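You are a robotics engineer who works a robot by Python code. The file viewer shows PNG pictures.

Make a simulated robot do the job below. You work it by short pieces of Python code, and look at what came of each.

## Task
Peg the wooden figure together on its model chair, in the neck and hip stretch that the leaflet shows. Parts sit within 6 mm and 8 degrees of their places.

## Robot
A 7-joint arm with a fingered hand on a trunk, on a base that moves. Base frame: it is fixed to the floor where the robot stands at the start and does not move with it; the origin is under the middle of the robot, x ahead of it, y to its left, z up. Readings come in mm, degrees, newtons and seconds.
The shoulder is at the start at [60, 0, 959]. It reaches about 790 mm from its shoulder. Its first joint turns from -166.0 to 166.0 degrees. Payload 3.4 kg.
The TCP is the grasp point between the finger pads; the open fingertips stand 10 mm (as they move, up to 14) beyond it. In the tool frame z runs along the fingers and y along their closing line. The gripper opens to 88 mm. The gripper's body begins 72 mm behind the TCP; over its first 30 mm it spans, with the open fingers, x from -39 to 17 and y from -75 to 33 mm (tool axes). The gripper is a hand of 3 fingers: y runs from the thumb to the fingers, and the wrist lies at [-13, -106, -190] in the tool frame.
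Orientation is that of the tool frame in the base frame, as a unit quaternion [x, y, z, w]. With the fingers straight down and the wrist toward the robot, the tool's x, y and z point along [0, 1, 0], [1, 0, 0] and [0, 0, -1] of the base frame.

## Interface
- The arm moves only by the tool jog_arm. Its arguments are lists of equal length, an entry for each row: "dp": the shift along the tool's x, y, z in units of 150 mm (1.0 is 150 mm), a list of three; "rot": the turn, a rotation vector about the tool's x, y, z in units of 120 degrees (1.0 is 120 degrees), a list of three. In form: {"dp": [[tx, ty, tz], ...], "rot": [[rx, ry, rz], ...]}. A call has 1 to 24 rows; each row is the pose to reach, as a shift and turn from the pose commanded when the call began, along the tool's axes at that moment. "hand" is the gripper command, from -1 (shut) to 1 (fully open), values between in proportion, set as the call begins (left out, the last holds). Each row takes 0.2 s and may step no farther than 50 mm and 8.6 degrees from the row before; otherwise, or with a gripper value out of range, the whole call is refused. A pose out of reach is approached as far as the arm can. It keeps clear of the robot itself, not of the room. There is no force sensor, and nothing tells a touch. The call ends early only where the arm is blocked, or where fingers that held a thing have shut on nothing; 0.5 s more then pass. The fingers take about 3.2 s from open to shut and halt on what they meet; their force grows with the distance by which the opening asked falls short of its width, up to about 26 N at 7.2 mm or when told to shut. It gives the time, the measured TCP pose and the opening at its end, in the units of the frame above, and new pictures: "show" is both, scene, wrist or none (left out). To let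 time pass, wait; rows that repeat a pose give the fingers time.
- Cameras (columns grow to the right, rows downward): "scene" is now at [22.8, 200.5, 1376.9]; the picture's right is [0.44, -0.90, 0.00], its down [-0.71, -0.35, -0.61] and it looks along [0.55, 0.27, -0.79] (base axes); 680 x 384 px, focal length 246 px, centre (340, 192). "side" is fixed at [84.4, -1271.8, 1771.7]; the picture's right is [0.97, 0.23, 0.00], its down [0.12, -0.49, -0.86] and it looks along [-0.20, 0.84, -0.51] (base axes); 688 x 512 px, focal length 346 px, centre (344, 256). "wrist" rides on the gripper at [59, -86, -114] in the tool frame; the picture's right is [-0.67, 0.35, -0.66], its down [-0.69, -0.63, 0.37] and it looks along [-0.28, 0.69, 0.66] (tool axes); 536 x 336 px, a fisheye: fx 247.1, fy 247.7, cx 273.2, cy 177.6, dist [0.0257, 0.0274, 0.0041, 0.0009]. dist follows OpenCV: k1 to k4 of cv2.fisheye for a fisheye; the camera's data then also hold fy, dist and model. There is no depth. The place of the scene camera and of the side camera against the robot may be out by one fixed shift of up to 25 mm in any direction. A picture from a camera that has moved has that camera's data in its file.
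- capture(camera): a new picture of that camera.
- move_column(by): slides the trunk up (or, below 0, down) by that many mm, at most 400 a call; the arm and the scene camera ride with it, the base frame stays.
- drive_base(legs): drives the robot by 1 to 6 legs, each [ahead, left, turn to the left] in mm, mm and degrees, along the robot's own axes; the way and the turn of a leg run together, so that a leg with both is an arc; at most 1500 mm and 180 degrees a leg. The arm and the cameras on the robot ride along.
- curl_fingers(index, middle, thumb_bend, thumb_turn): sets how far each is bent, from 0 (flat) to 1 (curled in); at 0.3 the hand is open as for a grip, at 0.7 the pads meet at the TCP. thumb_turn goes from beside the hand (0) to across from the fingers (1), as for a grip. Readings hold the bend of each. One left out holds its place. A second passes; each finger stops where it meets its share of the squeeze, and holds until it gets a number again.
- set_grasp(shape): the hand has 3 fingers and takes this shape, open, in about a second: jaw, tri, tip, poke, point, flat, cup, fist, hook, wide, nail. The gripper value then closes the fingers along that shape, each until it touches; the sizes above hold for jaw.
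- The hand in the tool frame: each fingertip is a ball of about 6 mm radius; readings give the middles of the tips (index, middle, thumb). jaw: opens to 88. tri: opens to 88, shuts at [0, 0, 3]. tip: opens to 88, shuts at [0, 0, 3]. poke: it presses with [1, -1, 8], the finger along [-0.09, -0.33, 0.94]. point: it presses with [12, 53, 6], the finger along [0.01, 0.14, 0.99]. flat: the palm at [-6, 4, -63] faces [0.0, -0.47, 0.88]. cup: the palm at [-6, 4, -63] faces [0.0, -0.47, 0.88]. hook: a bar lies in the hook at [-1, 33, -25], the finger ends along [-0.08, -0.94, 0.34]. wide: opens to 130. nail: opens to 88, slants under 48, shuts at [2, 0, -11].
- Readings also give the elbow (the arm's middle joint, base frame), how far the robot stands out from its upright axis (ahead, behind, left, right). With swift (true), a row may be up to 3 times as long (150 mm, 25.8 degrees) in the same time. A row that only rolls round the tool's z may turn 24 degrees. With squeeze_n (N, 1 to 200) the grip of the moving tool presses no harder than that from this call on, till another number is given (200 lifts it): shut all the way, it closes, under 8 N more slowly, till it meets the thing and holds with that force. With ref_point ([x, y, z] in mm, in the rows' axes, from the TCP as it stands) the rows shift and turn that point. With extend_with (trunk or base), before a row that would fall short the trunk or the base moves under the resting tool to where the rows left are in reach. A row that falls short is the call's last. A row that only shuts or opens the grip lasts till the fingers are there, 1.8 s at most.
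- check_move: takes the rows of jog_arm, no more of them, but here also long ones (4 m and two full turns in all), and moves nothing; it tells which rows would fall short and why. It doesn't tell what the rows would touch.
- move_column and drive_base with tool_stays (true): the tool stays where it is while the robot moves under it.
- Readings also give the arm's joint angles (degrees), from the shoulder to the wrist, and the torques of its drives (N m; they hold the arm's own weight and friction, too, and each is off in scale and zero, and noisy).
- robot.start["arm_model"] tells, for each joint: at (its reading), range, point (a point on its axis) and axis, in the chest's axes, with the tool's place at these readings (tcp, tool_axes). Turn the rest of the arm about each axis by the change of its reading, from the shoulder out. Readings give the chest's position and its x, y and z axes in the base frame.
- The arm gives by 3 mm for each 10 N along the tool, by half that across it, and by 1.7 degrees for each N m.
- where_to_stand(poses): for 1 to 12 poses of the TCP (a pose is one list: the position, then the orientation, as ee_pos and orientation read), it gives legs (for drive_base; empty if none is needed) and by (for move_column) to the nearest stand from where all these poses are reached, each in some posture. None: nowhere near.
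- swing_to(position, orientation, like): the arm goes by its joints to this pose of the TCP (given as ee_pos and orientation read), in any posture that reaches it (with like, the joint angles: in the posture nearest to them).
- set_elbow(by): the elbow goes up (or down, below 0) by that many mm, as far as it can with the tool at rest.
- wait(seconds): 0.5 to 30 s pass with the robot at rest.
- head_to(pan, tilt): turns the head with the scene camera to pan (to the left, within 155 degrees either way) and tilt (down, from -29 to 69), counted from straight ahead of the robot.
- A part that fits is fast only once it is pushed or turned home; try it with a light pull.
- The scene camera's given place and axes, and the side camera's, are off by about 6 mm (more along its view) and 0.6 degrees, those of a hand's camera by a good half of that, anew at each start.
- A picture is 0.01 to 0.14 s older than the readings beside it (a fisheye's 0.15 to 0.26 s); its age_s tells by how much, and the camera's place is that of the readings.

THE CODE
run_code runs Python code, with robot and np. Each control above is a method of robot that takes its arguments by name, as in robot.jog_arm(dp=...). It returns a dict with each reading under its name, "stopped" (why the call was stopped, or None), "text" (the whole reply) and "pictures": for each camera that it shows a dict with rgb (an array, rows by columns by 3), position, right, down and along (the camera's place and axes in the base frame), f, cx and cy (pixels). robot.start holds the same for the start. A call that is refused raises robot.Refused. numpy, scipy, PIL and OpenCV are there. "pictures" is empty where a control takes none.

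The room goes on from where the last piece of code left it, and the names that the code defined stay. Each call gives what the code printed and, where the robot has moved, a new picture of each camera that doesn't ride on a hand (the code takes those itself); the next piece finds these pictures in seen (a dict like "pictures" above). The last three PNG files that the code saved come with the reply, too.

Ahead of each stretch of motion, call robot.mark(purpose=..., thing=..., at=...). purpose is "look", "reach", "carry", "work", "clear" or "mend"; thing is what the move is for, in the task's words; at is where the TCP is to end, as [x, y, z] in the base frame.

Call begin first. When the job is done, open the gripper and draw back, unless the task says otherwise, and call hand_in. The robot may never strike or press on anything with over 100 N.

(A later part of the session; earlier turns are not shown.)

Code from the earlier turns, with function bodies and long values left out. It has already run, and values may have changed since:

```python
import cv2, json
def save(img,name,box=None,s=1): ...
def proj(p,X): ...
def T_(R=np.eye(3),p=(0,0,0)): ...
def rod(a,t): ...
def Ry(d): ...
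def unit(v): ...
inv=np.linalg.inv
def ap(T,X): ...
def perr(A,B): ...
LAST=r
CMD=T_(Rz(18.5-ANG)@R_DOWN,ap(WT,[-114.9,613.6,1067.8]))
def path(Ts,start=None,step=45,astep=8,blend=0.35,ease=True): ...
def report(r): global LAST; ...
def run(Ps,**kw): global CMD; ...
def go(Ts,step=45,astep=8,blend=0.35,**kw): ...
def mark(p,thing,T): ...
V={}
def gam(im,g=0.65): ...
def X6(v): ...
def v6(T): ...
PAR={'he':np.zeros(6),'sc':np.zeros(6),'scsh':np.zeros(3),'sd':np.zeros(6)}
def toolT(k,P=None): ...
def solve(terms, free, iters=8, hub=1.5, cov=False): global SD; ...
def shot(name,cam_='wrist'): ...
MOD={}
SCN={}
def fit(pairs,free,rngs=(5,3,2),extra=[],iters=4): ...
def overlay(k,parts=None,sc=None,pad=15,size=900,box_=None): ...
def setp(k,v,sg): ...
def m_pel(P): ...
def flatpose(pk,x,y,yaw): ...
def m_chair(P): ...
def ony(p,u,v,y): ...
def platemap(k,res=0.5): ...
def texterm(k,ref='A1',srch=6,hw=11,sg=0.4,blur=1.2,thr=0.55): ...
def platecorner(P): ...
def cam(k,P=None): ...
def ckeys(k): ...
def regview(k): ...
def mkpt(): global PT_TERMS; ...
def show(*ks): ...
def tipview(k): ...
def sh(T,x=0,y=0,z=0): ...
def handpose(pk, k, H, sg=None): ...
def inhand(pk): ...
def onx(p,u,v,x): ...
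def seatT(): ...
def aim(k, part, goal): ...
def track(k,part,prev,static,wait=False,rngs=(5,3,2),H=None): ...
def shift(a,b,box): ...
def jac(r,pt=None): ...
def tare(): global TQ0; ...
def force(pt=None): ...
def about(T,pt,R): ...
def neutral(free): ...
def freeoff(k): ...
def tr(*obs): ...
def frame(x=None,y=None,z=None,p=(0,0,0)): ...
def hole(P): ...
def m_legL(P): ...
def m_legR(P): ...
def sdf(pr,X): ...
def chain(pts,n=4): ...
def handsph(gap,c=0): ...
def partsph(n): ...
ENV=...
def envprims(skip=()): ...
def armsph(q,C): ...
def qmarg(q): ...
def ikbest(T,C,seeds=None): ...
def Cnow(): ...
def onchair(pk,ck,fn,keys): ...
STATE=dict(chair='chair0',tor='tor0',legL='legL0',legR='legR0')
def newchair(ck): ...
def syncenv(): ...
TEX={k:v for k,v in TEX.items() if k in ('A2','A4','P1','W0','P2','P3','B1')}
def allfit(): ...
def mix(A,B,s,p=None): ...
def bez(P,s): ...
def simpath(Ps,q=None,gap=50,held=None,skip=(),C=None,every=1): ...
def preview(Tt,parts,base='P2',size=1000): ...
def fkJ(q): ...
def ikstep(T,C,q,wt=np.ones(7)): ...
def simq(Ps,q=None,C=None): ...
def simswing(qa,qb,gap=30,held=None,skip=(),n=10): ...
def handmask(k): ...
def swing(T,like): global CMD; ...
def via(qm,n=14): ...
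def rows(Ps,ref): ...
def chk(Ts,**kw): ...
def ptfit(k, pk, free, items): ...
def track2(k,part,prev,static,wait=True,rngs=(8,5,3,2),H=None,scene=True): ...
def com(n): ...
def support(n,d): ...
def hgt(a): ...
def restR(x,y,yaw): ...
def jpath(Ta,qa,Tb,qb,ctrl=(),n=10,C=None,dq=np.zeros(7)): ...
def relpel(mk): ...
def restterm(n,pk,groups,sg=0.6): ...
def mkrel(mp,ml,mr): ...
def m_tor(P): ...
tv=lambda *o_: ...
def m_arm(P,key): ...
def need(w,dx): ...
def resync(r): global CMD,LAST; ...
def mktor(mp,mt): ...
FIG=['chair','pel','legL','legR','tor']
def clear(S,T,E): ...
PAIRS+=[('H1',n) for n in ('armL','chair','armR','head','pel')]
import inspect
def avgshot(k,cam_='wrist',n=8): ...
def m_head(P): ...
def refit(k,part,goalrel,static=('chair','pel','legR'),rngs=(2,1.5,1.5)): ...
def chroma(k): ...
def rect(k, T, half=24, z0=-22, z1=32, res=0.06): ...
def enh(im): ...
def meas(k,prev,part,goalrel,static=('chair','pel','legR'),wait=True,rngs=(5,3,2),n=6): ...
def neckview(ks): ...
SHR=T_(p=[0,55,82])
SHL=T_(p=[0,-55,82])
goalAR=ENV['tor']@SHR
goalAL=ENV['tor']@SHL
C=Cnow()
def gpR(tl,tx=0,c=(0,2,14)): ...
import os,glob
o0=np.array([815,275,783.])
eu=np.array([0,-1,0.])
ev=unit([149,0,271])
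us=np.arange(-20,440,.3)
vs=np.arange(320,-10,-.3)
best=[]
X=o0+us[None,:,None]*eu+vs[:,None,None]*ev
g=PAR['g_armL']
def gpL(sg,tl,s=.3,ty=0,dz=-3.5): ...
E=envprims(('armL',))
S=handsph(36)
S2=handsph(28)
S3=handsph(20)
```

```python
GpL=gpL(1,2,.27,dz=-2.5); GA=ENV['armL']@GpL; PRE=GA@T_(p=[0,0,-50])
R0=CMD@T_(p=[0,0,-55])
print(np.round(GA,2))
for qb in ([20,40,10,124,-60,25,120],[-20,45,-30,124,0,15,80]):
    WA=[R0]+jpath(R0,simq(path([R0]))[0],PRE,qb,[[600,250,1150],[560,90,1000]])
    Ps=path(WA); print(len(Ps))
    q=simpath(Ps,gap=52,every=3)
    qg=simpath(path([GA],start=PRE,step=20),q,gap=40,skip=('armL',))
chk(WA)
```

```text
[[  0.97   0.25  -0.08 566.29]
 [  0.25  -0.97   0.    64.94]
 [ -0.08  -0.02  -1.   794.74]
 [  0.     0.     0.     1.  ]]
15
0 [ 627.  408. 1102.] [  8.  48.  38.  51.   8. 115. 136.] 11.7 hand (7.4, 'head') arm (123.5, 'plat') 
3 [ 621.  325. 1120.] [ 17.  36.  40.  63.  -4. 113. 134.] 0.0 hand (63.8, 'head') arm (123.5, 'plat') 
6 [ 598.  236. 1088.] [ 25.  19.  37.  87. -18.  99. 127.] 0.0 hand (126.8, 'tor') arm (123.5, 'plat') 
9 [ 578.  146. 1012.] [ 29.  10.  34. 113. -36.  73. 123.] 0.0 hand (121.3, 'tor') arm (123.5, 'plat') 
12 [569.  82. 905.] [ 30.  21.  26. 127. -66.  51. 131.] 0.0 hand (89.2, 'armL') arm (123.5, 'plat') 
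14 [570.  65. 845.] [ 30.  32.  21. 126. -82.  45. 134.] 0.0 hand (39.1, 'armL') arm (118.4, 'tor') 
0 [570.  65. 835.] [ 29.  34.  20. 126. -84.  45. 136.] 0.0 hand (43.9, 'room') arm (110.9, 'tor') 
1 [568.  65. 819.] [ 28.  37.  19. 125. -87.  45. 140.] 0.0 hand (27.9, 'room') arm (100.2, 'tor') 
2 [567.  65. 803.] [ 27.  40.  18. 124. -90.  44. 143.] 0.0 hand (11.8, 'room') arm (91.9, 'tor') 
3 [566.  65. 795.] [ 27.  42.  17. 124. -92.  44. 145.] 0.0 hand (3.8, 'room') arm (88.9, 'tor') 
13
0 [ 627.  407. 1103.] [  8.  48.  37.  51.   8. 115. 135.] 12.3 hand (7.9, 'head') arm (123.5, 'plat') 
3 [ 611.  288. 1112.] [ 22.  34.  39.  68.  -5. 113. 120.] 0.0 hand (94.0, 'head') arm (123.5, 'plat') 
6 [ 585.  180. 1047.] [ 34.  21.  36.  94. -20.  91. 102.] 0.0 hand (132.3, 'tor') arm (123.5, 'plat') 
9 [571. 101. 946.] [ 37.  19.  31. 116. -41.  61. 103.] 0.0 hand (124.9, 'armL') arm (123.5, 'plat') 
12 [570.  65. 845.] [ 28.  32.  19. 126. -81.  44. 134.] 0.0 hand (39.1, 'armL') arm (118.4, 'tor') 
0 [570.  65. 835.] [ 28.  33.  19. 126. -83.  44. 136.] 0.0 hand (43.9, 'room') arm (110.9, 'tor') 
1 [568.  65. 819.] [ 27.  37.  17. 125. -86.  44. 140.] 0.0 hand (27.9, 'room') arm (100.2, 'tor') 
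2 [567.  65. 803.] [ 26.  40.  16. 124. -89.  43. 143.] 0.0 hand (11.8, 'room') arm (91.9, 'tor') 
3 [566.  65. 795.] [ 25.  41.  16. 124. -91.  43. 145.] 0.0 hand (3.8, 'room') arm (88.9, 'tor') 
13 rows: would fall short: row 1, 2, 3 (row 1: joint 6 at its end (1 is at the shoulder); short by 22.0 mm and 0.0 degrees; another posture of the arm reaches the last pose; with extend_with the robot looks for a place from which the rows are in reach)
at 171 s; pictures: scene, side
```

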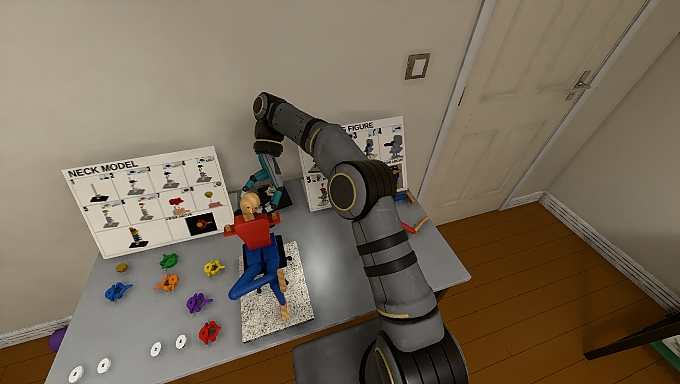

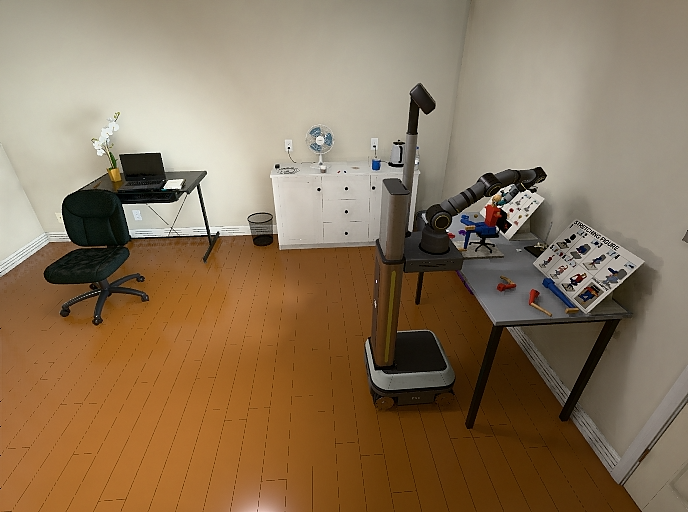

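```python
R0=T_(Ry(-11)@CMD[:3,:3],(CMD@T_(p=[0,0,-50]))[:3,3]+[-5,0,0])
print(simpath(path([R0],step=7),gap=56))
WA=[R0]+jpath(R0,simq(path([R0]))[0],PRE,[0,35,-10,126,-45,25,110],[[600,250,1150],[560,90,1000]])
Ps=path(WA); print(len(Ps))
q=simpath(Ps,gap=56,every=2)
qg=simpath(path([GA],start=PRE,step=20),q,gap=40,skip=('armL',),every=0)
chk(WA+[GA])
# carry
LIFT=sh(GA,0,0,50); PUT=goalAL@GpL; b2=sh(PUT,0,0,28)
ql=simq(path([LIFT],start=GA),qg)[0]
WB=jpath(LIFT,ql,b2,[-58,22,-4,126,-85,82,-110],[[600,90,1000],[600,250,1160]])
Pb=path(WB,start=LIFT); print(len(Pb)); simpath(Pb,ql,gap=20,held=('armL',inv(GpL)),skip=('armL',),every=2)
```

```text
0 [ 619.  425. 1092.] [  2.  48.  31.  53.  11. 114. 134.] 0.0 hand (2.3, 'head') arm (123.5, 'plat') 
1 [ 621.  419. 1095.] [  3.  46.  31.  54.  11. 113. 133.] 0.0 hand (2.4, 'head') arm (123.5, 'plat') 
2 [ 623.  413. 1099.] [  3.  45.  31.  55.  10. 112. 132.] 0.0 hand (3.9, 'head') arm (123.5, 'plat') 
3 [ 624.  408. 1102.] [  4.  44.  31.  56.  10. 112. 131.] 0.0 hand (6.5, 'head') arm (123.5, 'plat') 
4 [ 626.  402. 1106.] [  5.  42.  31.  57.   9. 111. 130.] 0.0 hand (10.2, 'head') arm (123.5, 'plat') 
5 [ 628.  397. 1110.] [  6.  41.  31.  58.   9. 110. 129.] 0.0 hand (14.6, 'head') arm (123.5, 'plat') 
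6 [ 629.  391. 1113.] [  7.  40.  31.  59.   8. 110. 128.] 0.0 hand (19.7, 'head') arm (123.5, 'plat') 
7 [ 630.  388. 1115.] [  7.  39.  31.  59.   8. 109. 127.] 0.0 hand (22.4, 'head') arm (123.5, 'plat') 
[  7.3   39.05  30.5   59.     8.29 109.15 127.  ]
14
0 [ 623.  411. 1100.] [  4.  44.  31.  55.  10. 112. 132.] 0.0 hand (4.8, 'head') arm (123.5, 'plat') 
2 [ 622.  351. 1119.] [  9.  32.  28.  66.   4. 108. 127.] 0.0 hand (41.3, 'head') arm (123.5, 'plat') 
4 [ 607.  285. 1109.] [ 12.  21.  25.  79.  -7. 102. 124.] 0.0 hand (92.7, 'head') arm (123.5, 'plat') 
6 [ 592.  215. 1074.] [ 15.  12.  23.  96. -19.  89. 120.] 0.0 hand (129.7, 'tor') arm (123.5, 'plat') 
8 [ 578.  151. 1017.] [ 17.   8.  20. 113. -33.  72. 120.] 0.0 hand (120.0, 'tor') arm (123.5, 'plat') 
10 [571. 101. 947.] [ 18.  13.  16. 125. -51.  55. 124.] 0.0 hand (127.8, 'tor') arm (123.5, 'plat') 
12 [570.  70. 866.] [ 18.  26.  11. 127. -72.  42. 131.] 0.0 hand (54.8, 'armL') arm (123.5, 'plat') 
13 [570.  65. 845.] [ 18.  30.   9. 126. -77.  40. 133.] 0.0 hand (40.3, 'armL') arm (118.4, 'tor') 
15 rows: every row is in reach
36
0 [568.  67. 852.] [ 18.  29.  10. 127. -77.  41. 128.] 0.0 hand (61.2, 'room') arm (121.4, 'tor') ('part', (54.0, 'room'))
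2 [573.  73. 876.] [ 18.  26.  12. 126. -75.  44. 111.] 0.0 hand (84.8, 'room') arm (123.5, 'plat') ('part', (70.4, 'room'))
4 [577.  80. 901.] [ 17.  23.  14. 126. -74.  48.  94.] 0.0 hand (77.9, 'tor') arm (123.5, 'plat') ('part', (89.1, 'room'))
6 [581.  90. 925.] [ 15.  21.  17. 125. -73.  52.  79.] 0.0 hand (69.0, 'tor') arm (123.5, 'plat') ('part', (109.8, 'room'))
8 [585. 102. 949.] [ 14.  18.  19. 125. -73.  55.  64.] 0.0 hand (65.7, 'tor') arm (123.5, 'plat') ('part', (128.8, 'tor'))
10 [588. 115. 972.] [ 12.  17.  22. 124. -73.  58.  49.] 0.0 hand (72.2, 'tor') arm (112.8, 'head') ('part', (124.5, 'tor'))
12 [591. 131. 994.] [  9.  15.  24. 124. -73.  62.  36.] 0.0 hand (82.9, 'head') arm (92.9, 'head') ('part', (122.0, 'tor'))
14 [ 593.  147. 1016.] [  7.  14.  27. 124. -74.  65.  22.] 0.0 hand (67.9, 'head') arm (77.9, 'head') ('part', (119.6, 'tor'))
16 [ 596.  166. 1036.] [  5.  13.  29. 125. -75.  69.   9.] 0.0 hand (56.6, 'head') arm (66.7, 'head') ('part', (122.9, 'tor'))
18 [ 598.  185. 1054.] [  3.  12.  31. 125. -75.  71.  -5.] 0.0 hand (54.1, 'head') arm (64.2, 'head') ('part', (132.1, 'tor'))
20 [ 600.  206. 1070.] [  0.  12.  33. 126. -77.  74. -18.] 0.0 hand (56.5, 'head') arm (66.6, 'head') ('part', (141.9, 'tor'))
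22 [ 601.  228. 1085.] [ -2.  12.  35. 126. -78.  77. -31.] 0.0 hand (59.2, 'head') arm (75.2, 'head') ('part', (127.7, 'tor'))
24 [ 603.  250. 1096.] [ -4.  12.  37. 127. -80.  80. -44.] 0.0 hand (58.9, 'head') arm (85.4, 'head') ('part', (106.8, 'tor'))
26 [ 605.  274. 1105.] [ -6.  12.  39. 128. -82.  82. -57.] 0.0 hand (60.5, 'head') arm (96.1, 'head') ('part', (85.3, 'tor'))
28 [ 607.  298. 1110.] [ -8.  13.  40. 128. -84.  85. -70.] 0.0 hand (63.4, 'tor') arm (107.9, 'head') ('part', (63.9, 'head'))
30 [ 609.  322. 1112.] [-10.  15.  41. 128. -87.  88. -83.] 0.0 hand (55.4, 'head') arm (116.9, 'head') ('part', (45.1, 'head'))
32 [ 611.  347. 1109.] [-13.  17.  41. 128. -91.  90. -97.] 0.0 hand (34.7, 'head') arm (123.5, 'plat') ('part', (30.7, 'tor'))
34 [ 613.  371. 1102.] [ -15.   20.   40.  128.  -95.   93. -110.] 0.0 hand (10.5, 'head') arm (123.5, 'plat') ('part', (14.5, 'tor'))
35 [ 614.  377. 1100.] [ -16.   21.   40.  127.  -96.   93. -113.] 0.0 hand (4.8, 'head') arm (123.5, 'plat') ('part', (10.1, 'tor'))
at 171 s; pictures: scene, side
```

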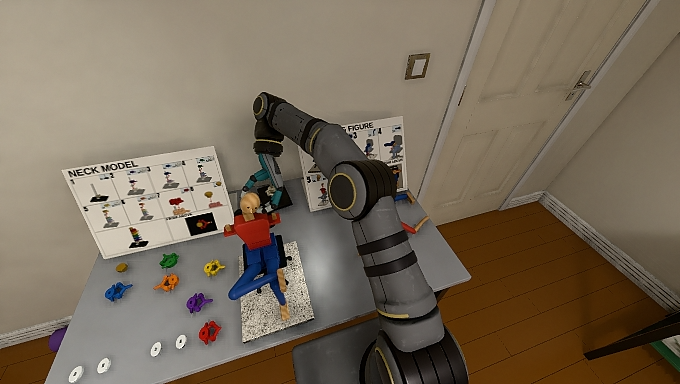

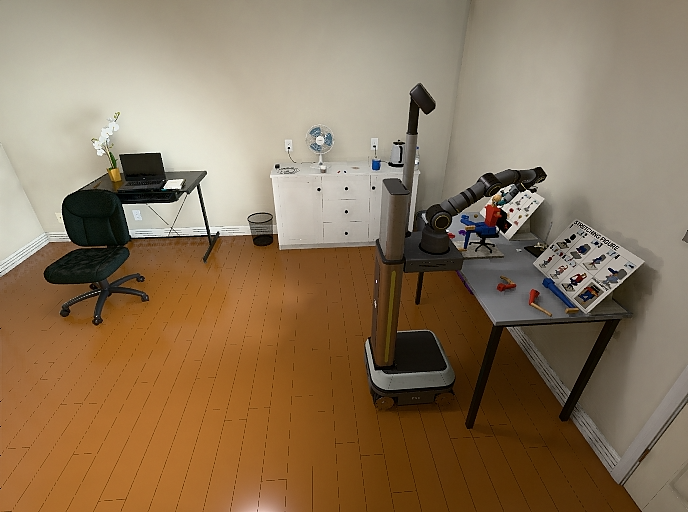

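```python
mark('clear','head',R0)
r=run([CMD],hand=0.34)
if r['stopped'] is None and LAST.get('opening',LAST.get('gripper',58)) is not None:
    print({k:v for k,v in r.items() if 'open' in k or 'grip' in k})
    r=go([R0],step=25,astep=6)
    shot('H11'); SCN['H11']=dict(STATE)
    save(overlay('H11',FIG,box_=(0,0,536,336),size=1200),'a.png')
```

```text
t 172.7 stopped None pos [ 619.93  427.87 1091.3 ] err [ 1.69 -0.07  1.79 -0.24  0.08  0.12] gap 55.7 
 q [0.9, 49.5, 30.7, 50.2, 11.3, 115.3, 135.1] tq [-0.21, -10.13, 1.44, -5.66, 0.41, 0.16, -0.02] 
 tips [[5.0, 35.0, 3.3], [-8.6, 34.6, 2.8], [0.0, -36.4, 2.8]] elbow [ 449.62  231.35 1245.2 ]
{}
t 173.9 stopped None pos [ 631.68  387.7  1114.3 ] err [ 1.66 -0.6  -0.65 -0.06 -0.05  0.03] gap 55.8 
 q [7.0, 39.7, 29.8, 57.8, 8.2, 109.8, 126.5] tq [-0.32, -9.65, 1.26, -5.66, 0.23, 0.13, -0.07] 
 tips [[5.0, 35.0, 3.3], [-8.6, 34.6, 2.8], [0.0, -36.4, 2.8]] elbow [ 425.17  211.97 1280.6 ]
H11 tool err by camera [ 0.91 -2.22  0.15 -0.2   0.01  0.09]
at 174 s; pictures: scene, side, a.png
```

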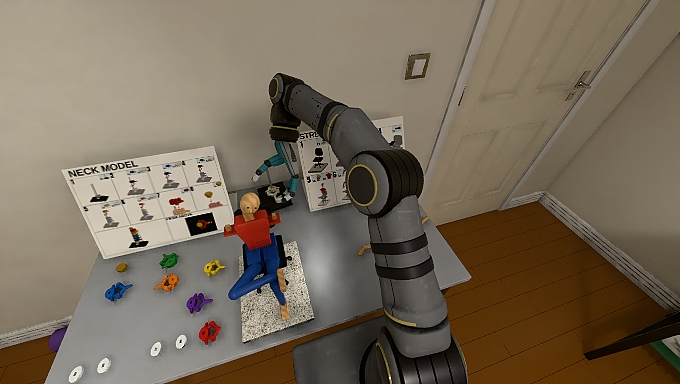

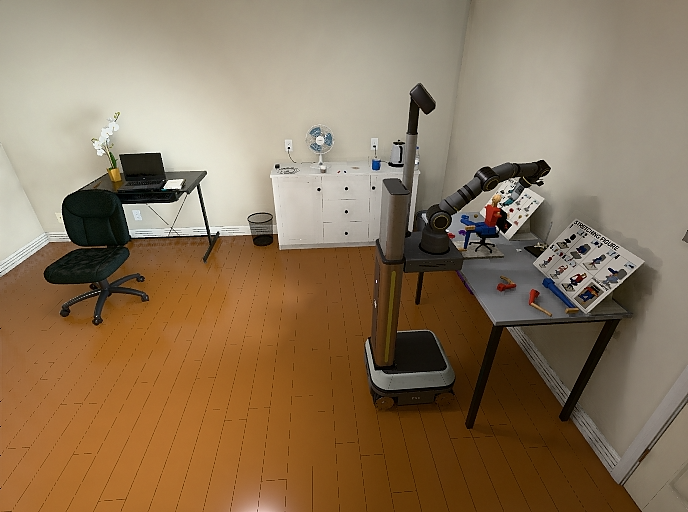

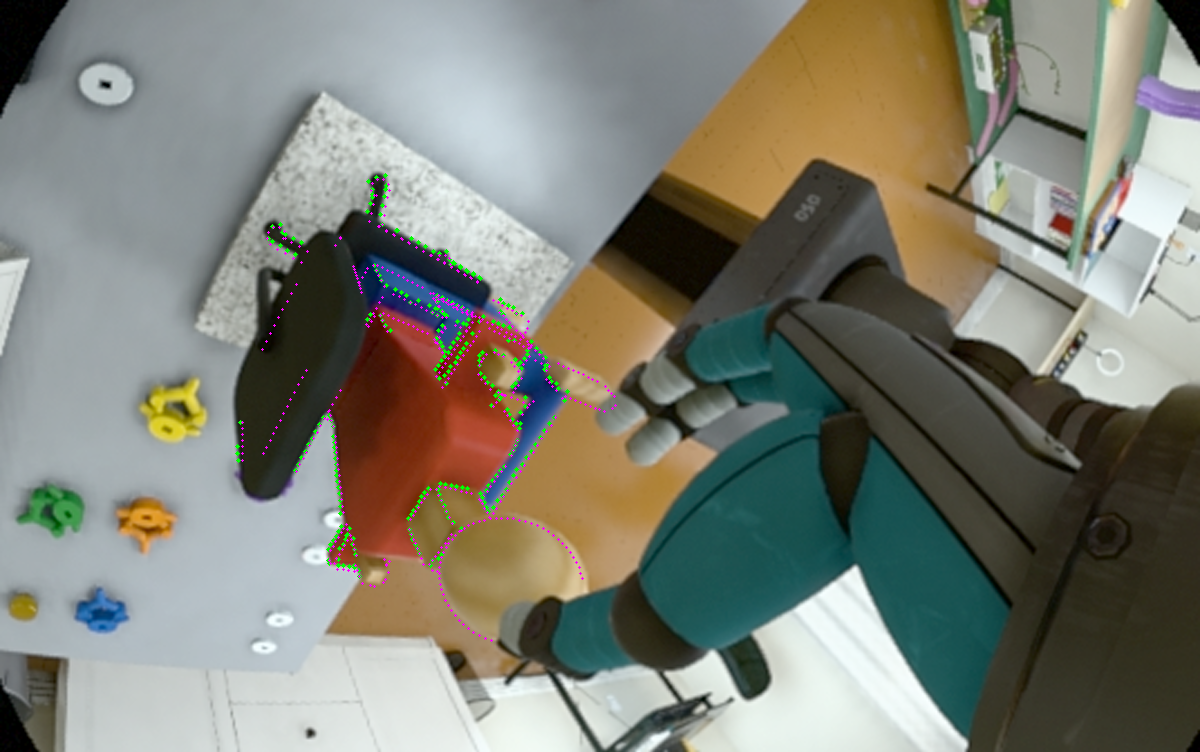

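```python
shot('H11'); avgshot('H11',n=4); shot('SH11','scene'); SCN['H11']=dict(STATE); SCN['SH11']=dict(STATE)
mark('reach','left arm',GA)
r=go(WA[1:],hand=-0.08)
report(robot.wait(seconds=.5))
shot('U1'); avgshot('U1',n=4); SCN['U1']=dict(STATE); shot('SU1','scene'); SCN['SU1']=dict(STATE)
save(overlay('U1',None,box_=(0,0,536,336),size=1400),'a.png')
```

```text
H11 tool err by camera [ 0.91 -2.22  0.15 -0.2   0.01  0.09]
H11 noise 7.4 1.51
t 177.0 stopped None pos [572.4   63.48 846.9 ] err [ 2.11 -1.43  2.32 -0.01  0.23  0.12] gap 40.7 
 q [17.5, 30.4, 8.0, 124.9, -75.6, 39.5, 130.8] tq [-0.84, -6.76, -0.04, -3.37, -0.3, 0.12, 0.02] 
 tips [[4.9, 26.0, 3.3], [-9.0, 26.3, 2.8], [-0.8, -27.0, 1.6]] elbow [ 386.23  173.49 1307.9 ]
t 177.5 stopped None pos [572.4   63.48 846.9 ] err [ 2.11 -1.43  2.32 -0.13  0.12  0.02] gap 40.7 
 q [17.5, 30.4, 8.0, 125.0, -75.7, 39.5, 131.1] tq [-0.31, -7.4, 0.19, -3.87, -0.26, 0.17, 0.02] 
 tips [[4.9, 26.0, 3.3], [-9.0, 26.3, 2.8], [-0.8, -27.0, 1.6]] elbow [ 386.23  173.49 1307.9 ]
U1 tool err by camera [ 2.8  -2.06  2.57 -0.08 -0.05 -0.02]
U1 noise 2.57 1.87
at 177 s; pictures: scene, side, a.png
```

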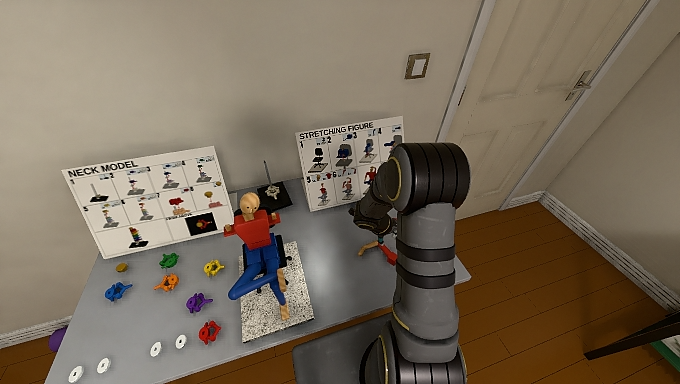

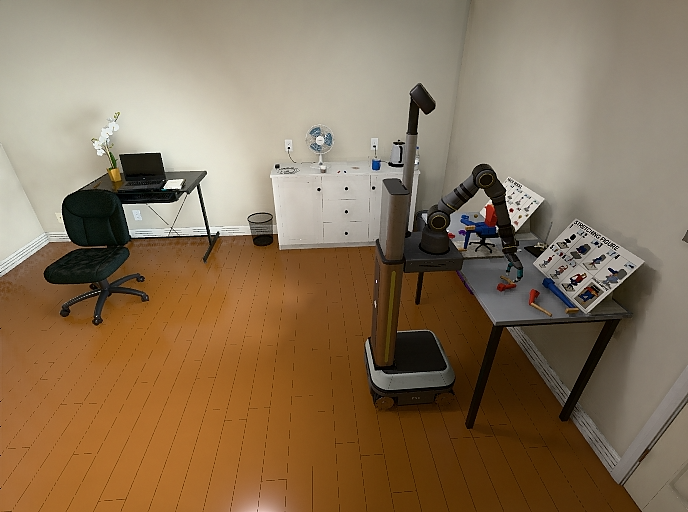

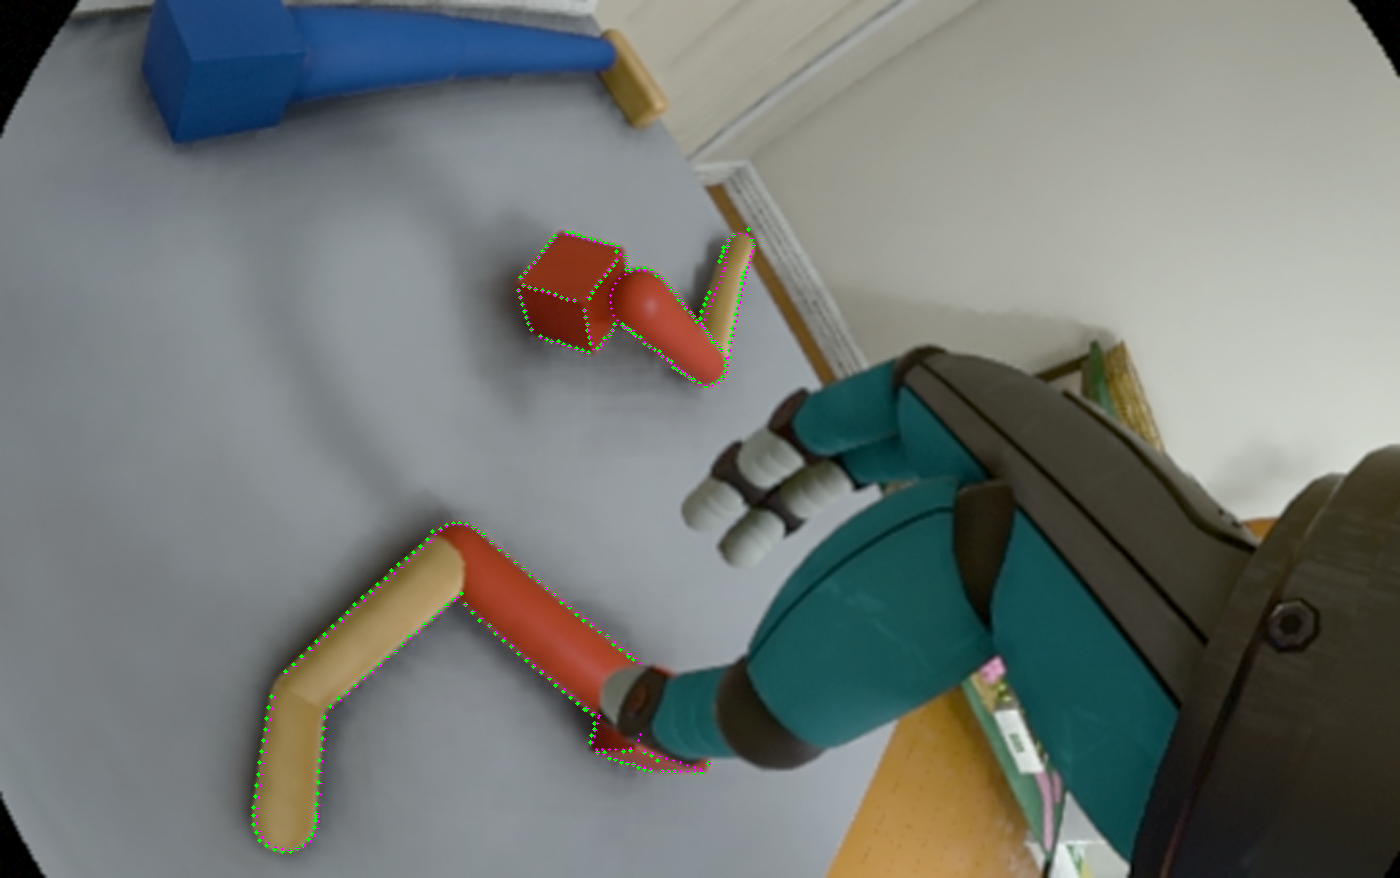

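```python
PAIRS+= [('U1','armL'),('U1','armR')]
prA=[p for p in PAIRS if p[1] in('armR','armL')]
print(fit(prA,['v_U1','armL0','armR0','g_armL','g_armR','g_sh'],(3,2)))
for n in ['g_sh','g_armL','g_armR','armL0','armR0','v_U1']: print(n,PAR[n],'\n   sd',SD[n])
for k in ['H11']:
    TEX[k]=texterm(k)
print(fit([(k,n) for k in ['H11','SH11','SU1'] for n in FIG],['v_H11','v_SH11','v_SU1','m_tor4','m_head'],(3,2),[TEX['H11']]),PAR['m_tor4'],PAR['m_head'])
syncenv(); goalAR=ENV['tor']@SHR; goalAL=ENV['tor']@SHL
print('tool err',perr(toolT('U1'),CMD))
ims=[]
for s in (.1,.27,.6,.8):
    Gp=gpL(1,2,s,dz=-2.5); gg=goalAL@T_(p=[0,0,19])
    ims.append(preview(gg@Gp,{'armL':gg,**{n:ENV[n] for n in FIG}},'U1',size=900))
save(np.vstack([np.hstack(ims[:2]),np.hstack(ims[2:])]),'a.png')
```

```text
(2272, 0.7389158368488529, 0.35265419136429554)
g_sh [13.66 12.78 25.39] 
   sd [0.04 0.04 0.09]
g_armL [  0.47  -6.35  30.73  10.51  -1.59 -21.77  87.76   8.8    8.48  -1.33  30.22 111.59   6.56  -1.59  58.09 104.6    7.23] 
   sd [0.16 0.16 0.39 0.05 0.32 0.33 0.13 0.05 0.06 0.43 0.44 0.14 0.05 0.44 0.39 0.24 0.04]
g_armR [  -4.49   22.22   12.94   10.37  -30.78   34.52  -45.82    8.56    8.16  -94.39   19.35  -51.91    6.46 -119.17   14.47  -56.54    6.68] 
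   sd [0.23 0.22 0.31 0.08 0.42 0.42 0.33 0.09 0.18 2.08 0.79 0.63 0.13 0.56 0.77 0.68 0.15]
armL0 [-3.09  0.11 -0.86 -2.57  6.4   0.7 ] 
   sd [0.08 0.06 0.05 0.23 0.22 0.22]
armR0 [ 0.03 -0.13 -0.49 -3.01 -1.36  1.  ] 
   sd [0.1  0.12 0.1  0.32 0.31 0.28]
v_U1 [-0.72  0.06  0.64  0.01  0.28 -0.21] 
   sd [0.36 0.32 0.14 0.08 0.1  0.08]
(999, 0.7131866070980583, 0.3097332657499777) [ 1.04 -0.09  0.28 -0.44  0.41  0.35] [ 0.13  0.27  0.17  0.5  -0.82  1.65]
tool err [ 2.59 -2.6   2.21 -0.29  0.23  0.04]
at 177 s; pictures: a.png
```

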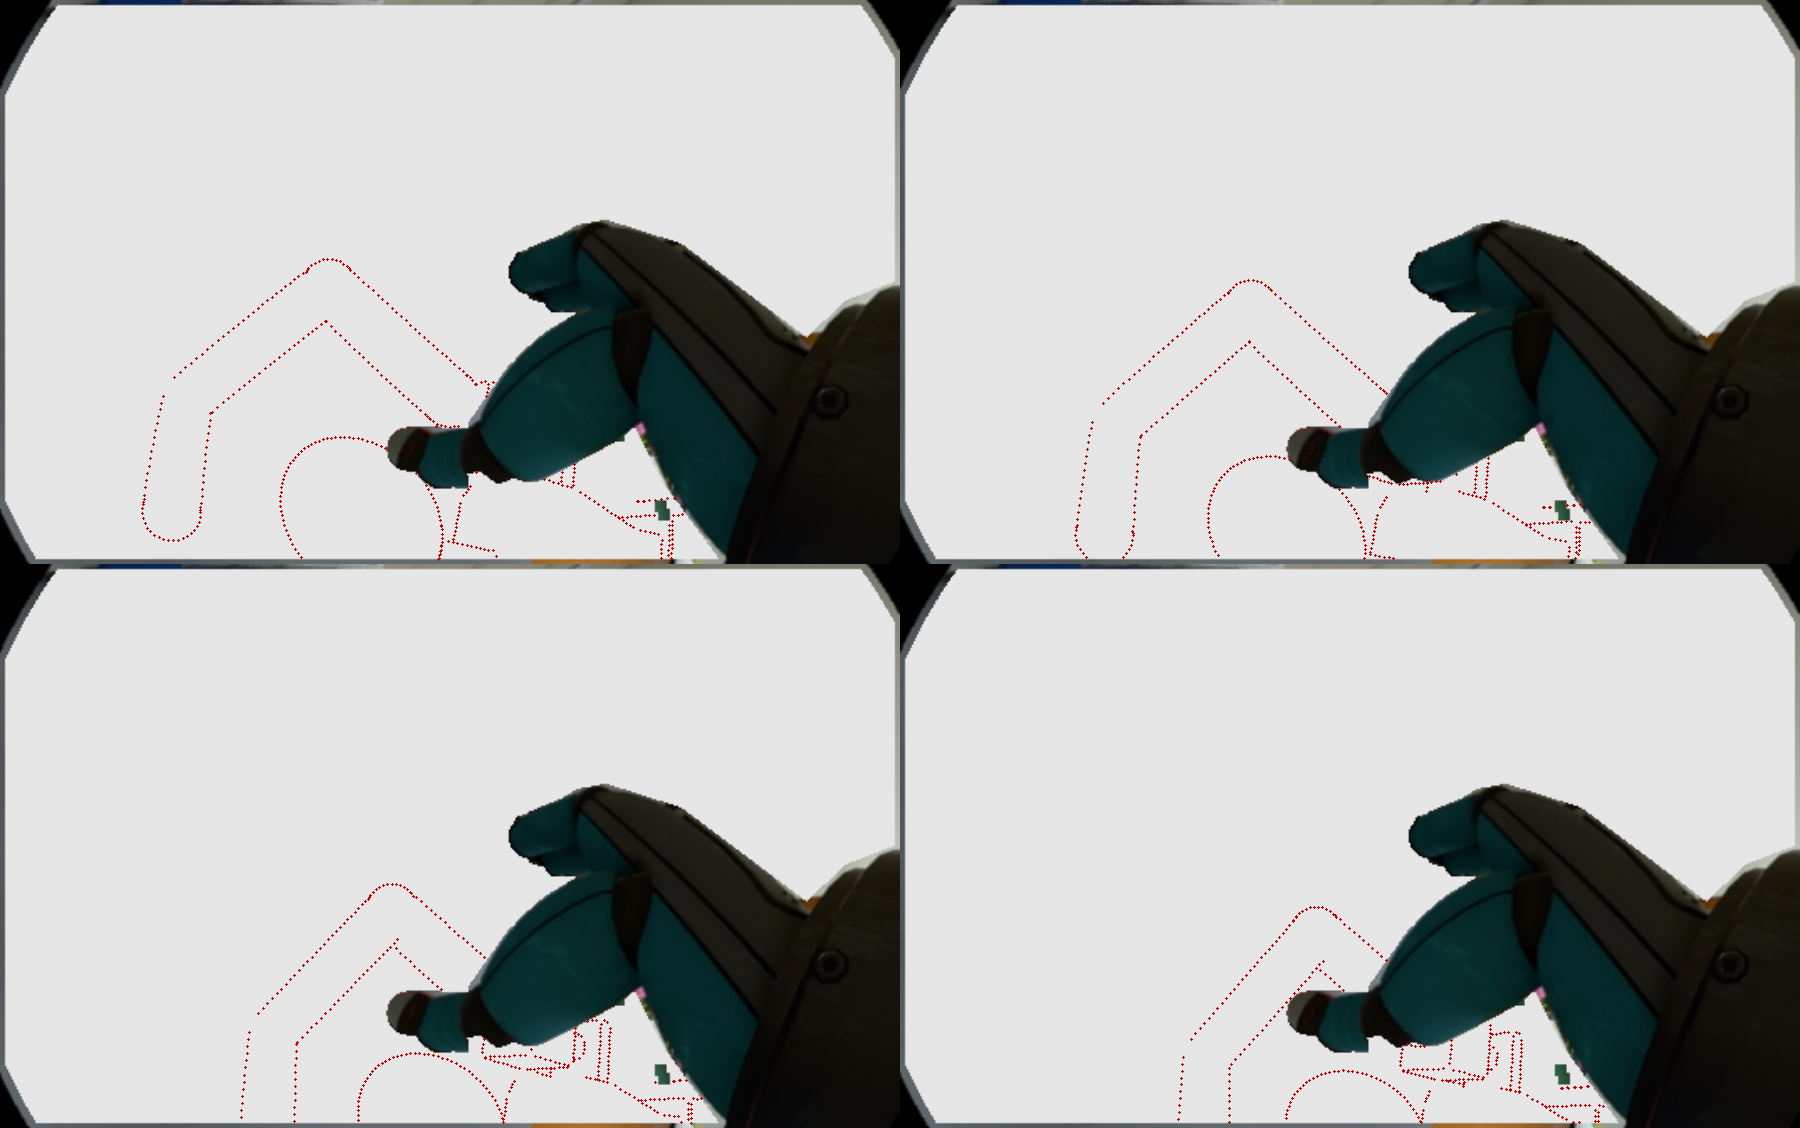

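```python
E=envprims(('armL',))
for s in (.55,.62,.7):
    for tl in (0,4,8):
        Gp=gpL(1,tl,s,dz=-3); A=ENV['armL']@Gp; B=goalAL@Gp
        print(s,tl,'z',A[2,3].round(1),'table',clear(handsph(40),A,E),clear(handsph(20),A,E)[:1],'self',clear(handsph(40),A,[e for e in envprims() if e[0]=='armL'])[:1],'put',[clear(handsph(18),sh(B,0,0,z),E)[0] for z in (28,20,10,0)],'open',[clear(handsph(27),B@T_(p=[0,0,-z]),E)[0] for z in (0,10,20)])
print([(k,round(float(V[k]['tips'][0][1]))) for k in V if 'tips' in V[k] and V[k].get('cam')=='wrist'])
g=PAR['g_armL']; print(ap(ENV['armL'],[g[:3],g[4:7],g[9:12],g[13:16]])[:,2]-g[[3,7,12,16]], ap(ENV['armL'],partsph('armL')[:60,:3])[:,2].min())
```

```text
0.55 0 z 794.0 table (2.6, 'room', [0.0, -26.0, 3.0]) (2.8,) self (8.5,) put [12.7, 9.8, 8.0, 8.5] open [6.1, 11.1, 16.1]
0.55 4 z 793.9 table (2.1, 'room', [6.0, 26.0, 3.0]) (2.6,) self (8.5,) put [14.4, 11.7, 10.1, 10.6] open [8.1, 13.2, 18.2]
0.55 8 z 793.9 table (0.2, 'room', [6.0, 26.0, 3.0]) (1.4,) self (8.5,) put [15.8, 13.3, 12.0, 12.7] open [10.0, 15.0, 20.0]
0.62 0 z 793.7 table (2.3, 'room', [0.0, -26.0, 3.0]) (2.5,) self (8.6,) put [15.5, 12.0, 9.4, 9.0] open [6.6, 11.6, 16.6]
0.62 4 z 793.6 table (1.8, 'room', [6.0, 26.0, 3.0]) (2.3,) self (8.6,) put [17.1, 13.9, 11.5, 11.2] open [8.7, 13.7, 18.6]
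0.62 8 z 793.5 table (-0.1, 'room', [6.0, 26.0, 3.0]) (1.1,) self (8.6,) put [18.4, 15.4, 13.3, 13.2] open [10.5, 15.4, 20.5]
0.7 0 z 793.3 table (2.0, 'room', [0.0, -26.0, 3.0]) (2.1,) self (5.4,) put [18.9, 14.9, 11.4, 10.1] open [7.8, 12.7, 17.5]
0.7 4 z 793.3 table (1.4, 'room', [6.0, 26.0, 3.0]) (1.9,) self (5.5,) put [20.4, 16.6, 13.4, 12.2] open [9.8, 14.7, 19.5]
0.7 8 z 793.2 table (-0.5, 'room', [6.0, 26.0, 3.0]) (0.8,) self (5.7,) put [21.7, 18.1, 15.2, 14.2] open [11.6, 16.4, 21.4]
[('A1', 48), ('A2', 48), ('A2b', 48), ('A3', 48), ('A4', 48), ('P1', 40), ('P2', 20), ('P3', 18), ('P4', 19), ('P5', 19), ('P6', 19), ('P7', 18), ('P8', 18), ('P9', 21), ('P10', 21), ('B1', 24), ('L1', 32), ('L2', 16), ('L3', 17), ('L4', 18), ('L5', 18), ('L6', 17), ('L7', 17), ('L8', 16), ('L9', 16), ('L10', 16), ('L11', 15), ('L12', 16), ('L13', 28), ('R1', 35), ('R2', 18), ('R3', 18), ('R4', 31), ('R5', 27), ('R6', 17), ('R7', 16), ('R8', 16), ('R9', 16), ('R10', 14), ('R11', 27), ('T1', 36), ('T2', 36), ('T3', 21), ('T4', 21), ('T5', 20), ('T6', 20), ('T7', 20), ('T8', 20), ('T9', 34), ('H0', 34), ('H1', 35), ('H2', 35), ('H3', 22), ('H4', 22), ('H5', 22), ('H6', 20), ('H7', 20), ('H8', 20), ('H9', 20), ('H10', 20), ('H11', 35), ('U1', 26)]
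[783.1  780.3  780.39 781.16] 781.0061829491397
at 177 s; pictures: none, as the robot has not moved
```

```python
GpL=gpL(1,1,.62,dz=-2.7); GA=ENV['armL']@GpL; GAc=sh(GA,-2.3,2.2,-1.8)
mark('reach','left arm',GAc)
r=go([sh(GAc,0,0,20),GAc],step=20)
for _ in range(4): robot.capture(camera='wrist')
shot('U2'); avgshot('U2',n=4); SCN['U2']=dict(STATE)
print(fit([('U2','armL'),('U2','armR')],['v_U2'],(5,3,2)),perr(toolT('U2'),CMD)); print('tool vs wanted',v6(inv(GA)@toolT('U2')))
save(overlay('U2',None,box_=(0,0,536,336),size=1400),'a.png')
```

```text
t 178.7 stopped None pos [587.28  69.33 795.7 ] err [ 3.37 -2.93  4.11  0.26 -0.02 -0.  ] gap 40.7 
 q [13.3, 42.4, 5.4, 118.9, -82.7, 38.9, 141.5] tq [-0.78, -7.76, -0.32, -3.52, -0.34, 0.12, 0.05] 
 tips [[4.9, 26.0, 3.3], [-9.0, 26.3, 2.8], [-0.8, -27.0, 1.6]] elbow [ 429.79  175.12 1269.1 ]
U2 tool err by camera [ 2.42 -2.36  3.1   0.22 -0.06 -0.08]
U2 noise 6.68 2.1
(313, 0.6796229042778206, 0.3346761762798735) [ 1.87 -3.8   5.41 -0.16  0.1  -0.04]
tool vs wanted [-1.08  1.44 -3.54 -0.13 -0.14  0.05]
at 179 s; pictures: scene, side, a.png
```

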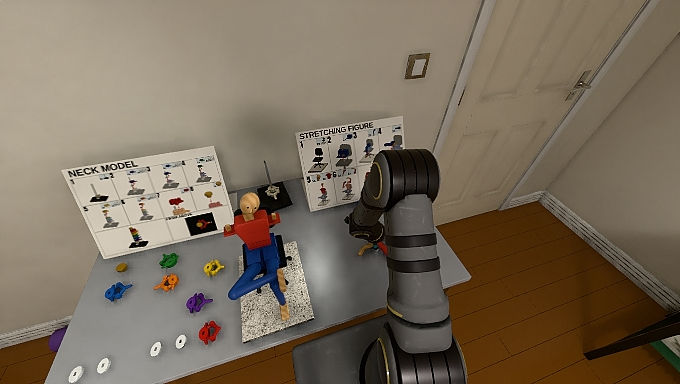

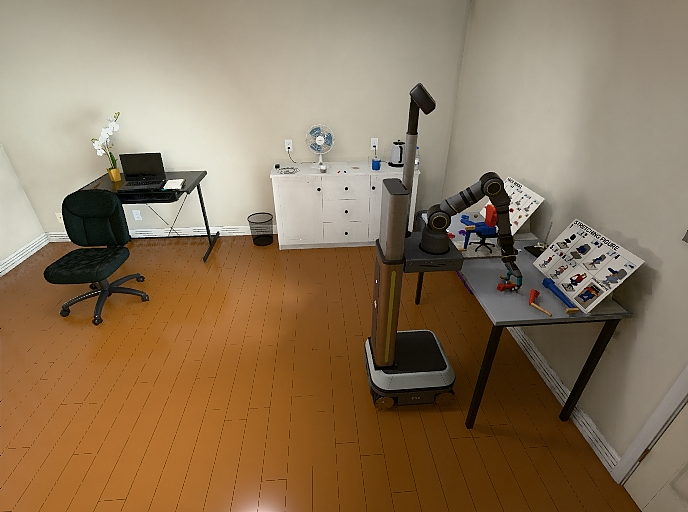

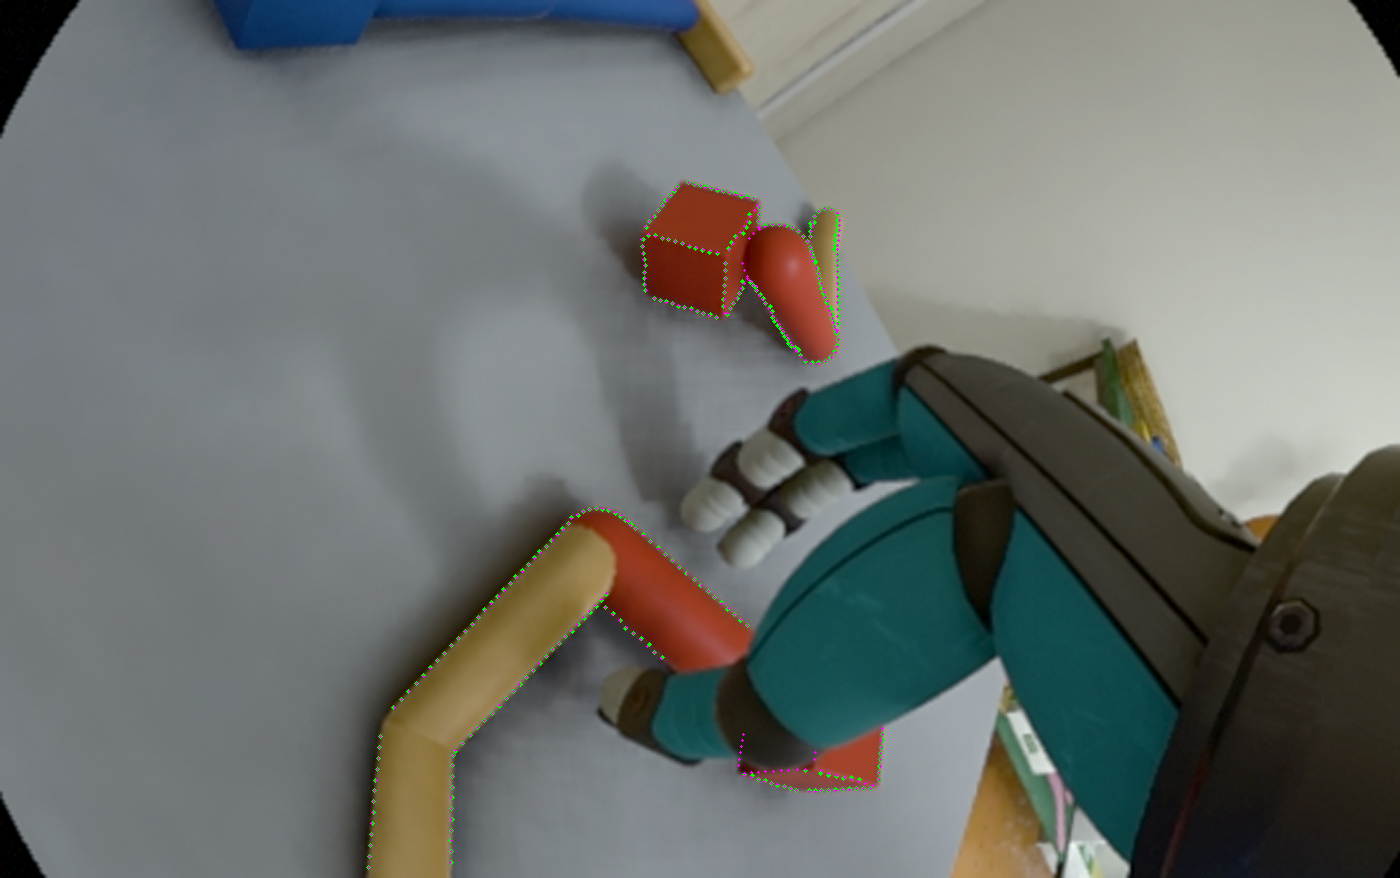

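```python
PAIRS+=[('U2','armL'),('U2','armR')]
T1=CMD@T_(p=[1,-1.3,3.3])
r=run([T1]); r=run([CMD],hand=-1,squeeze_n=10)
for _ in range(3): robot.capture(camera='wrist')
shot('U3'); SCN['U3']=dict(STATE)
print(fit([('U3','armR')],['v_U3'],(5,3,2)),perr(toolT('U3'),CMD))
SCN['U3']['armL']='armL_U3'; hk=handpose('armL_U3','U3',inv(toolT('U3'))@ENV['armL'],[4,4,4,5,5,5]); print(fit([('U3','armL')],[hk],(6,3,2)),PAR[hk],SD[hk])
print('grasp vs plan',v6(inv(GpL)@inv(inhand('armL_U3'))))
save(overlay('U3',['armL','armR'],box_=(0,0,536,336),size=1400),'a.png')
```

```text
t 179.6 stopped None pos [585.89  71.87 791.8 ] err [ 1.58 -1.83  3.58  0.26 -0.02 -0.  ] gap 40.3 
 q [14.1, 43.4, 6.4, 118.6, -83.9, 39.5, 142.6] tq [-0.45, -8.17, 0.26, -2.82, -0.14, 0.11, -0.04] 
 tips [[4.9, 26.0, 3.3], [-9.0, 26.3, 2.8], [-0.8, -27.0, 1.6]] elbow [ 431.58  171.19 1266.5 ]
t 181.7 stopped None pos [586.07  72.13 791.9 ] err [ 1.77 -1.58  3.68  0.15 -0.13  0.  ] gap 12.1 
 q [14.0, 43.4, 6.4, 118.5, -83.9, 39.6, 142.8] tq [-0.83, -7.33, 0.8, -2.43, -0.08, -0.23, -0.05] 
 tips [[5.3, 9.2, 2.3], [-10.3, 10.6, 3.0], [0.0, -15.2, 2.2]] elbow [ 431.58  171.19 1266.5 ]
U3 tool err by camera [ 2.23 -2.69  1.19  0.13 -0.23 -0.14]
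(166, 1.029086592000419, 0.46791260028474124) [ 2.76 -3.25  1.9  -0.46 -0.19 -0.25]
(168, 0.560724019273549, 0.31770390621741895) [ 0.69  5.8   2.26  2.72 -2.96  0.5 ] [0.12 0.08 0.11 0.08 0.12 0.19]
grasp vs plan [ 0.55  2.75  5.68 -1.64 -2.69 -2.44]
at 182 s; pictures: scene, side, a.png
```

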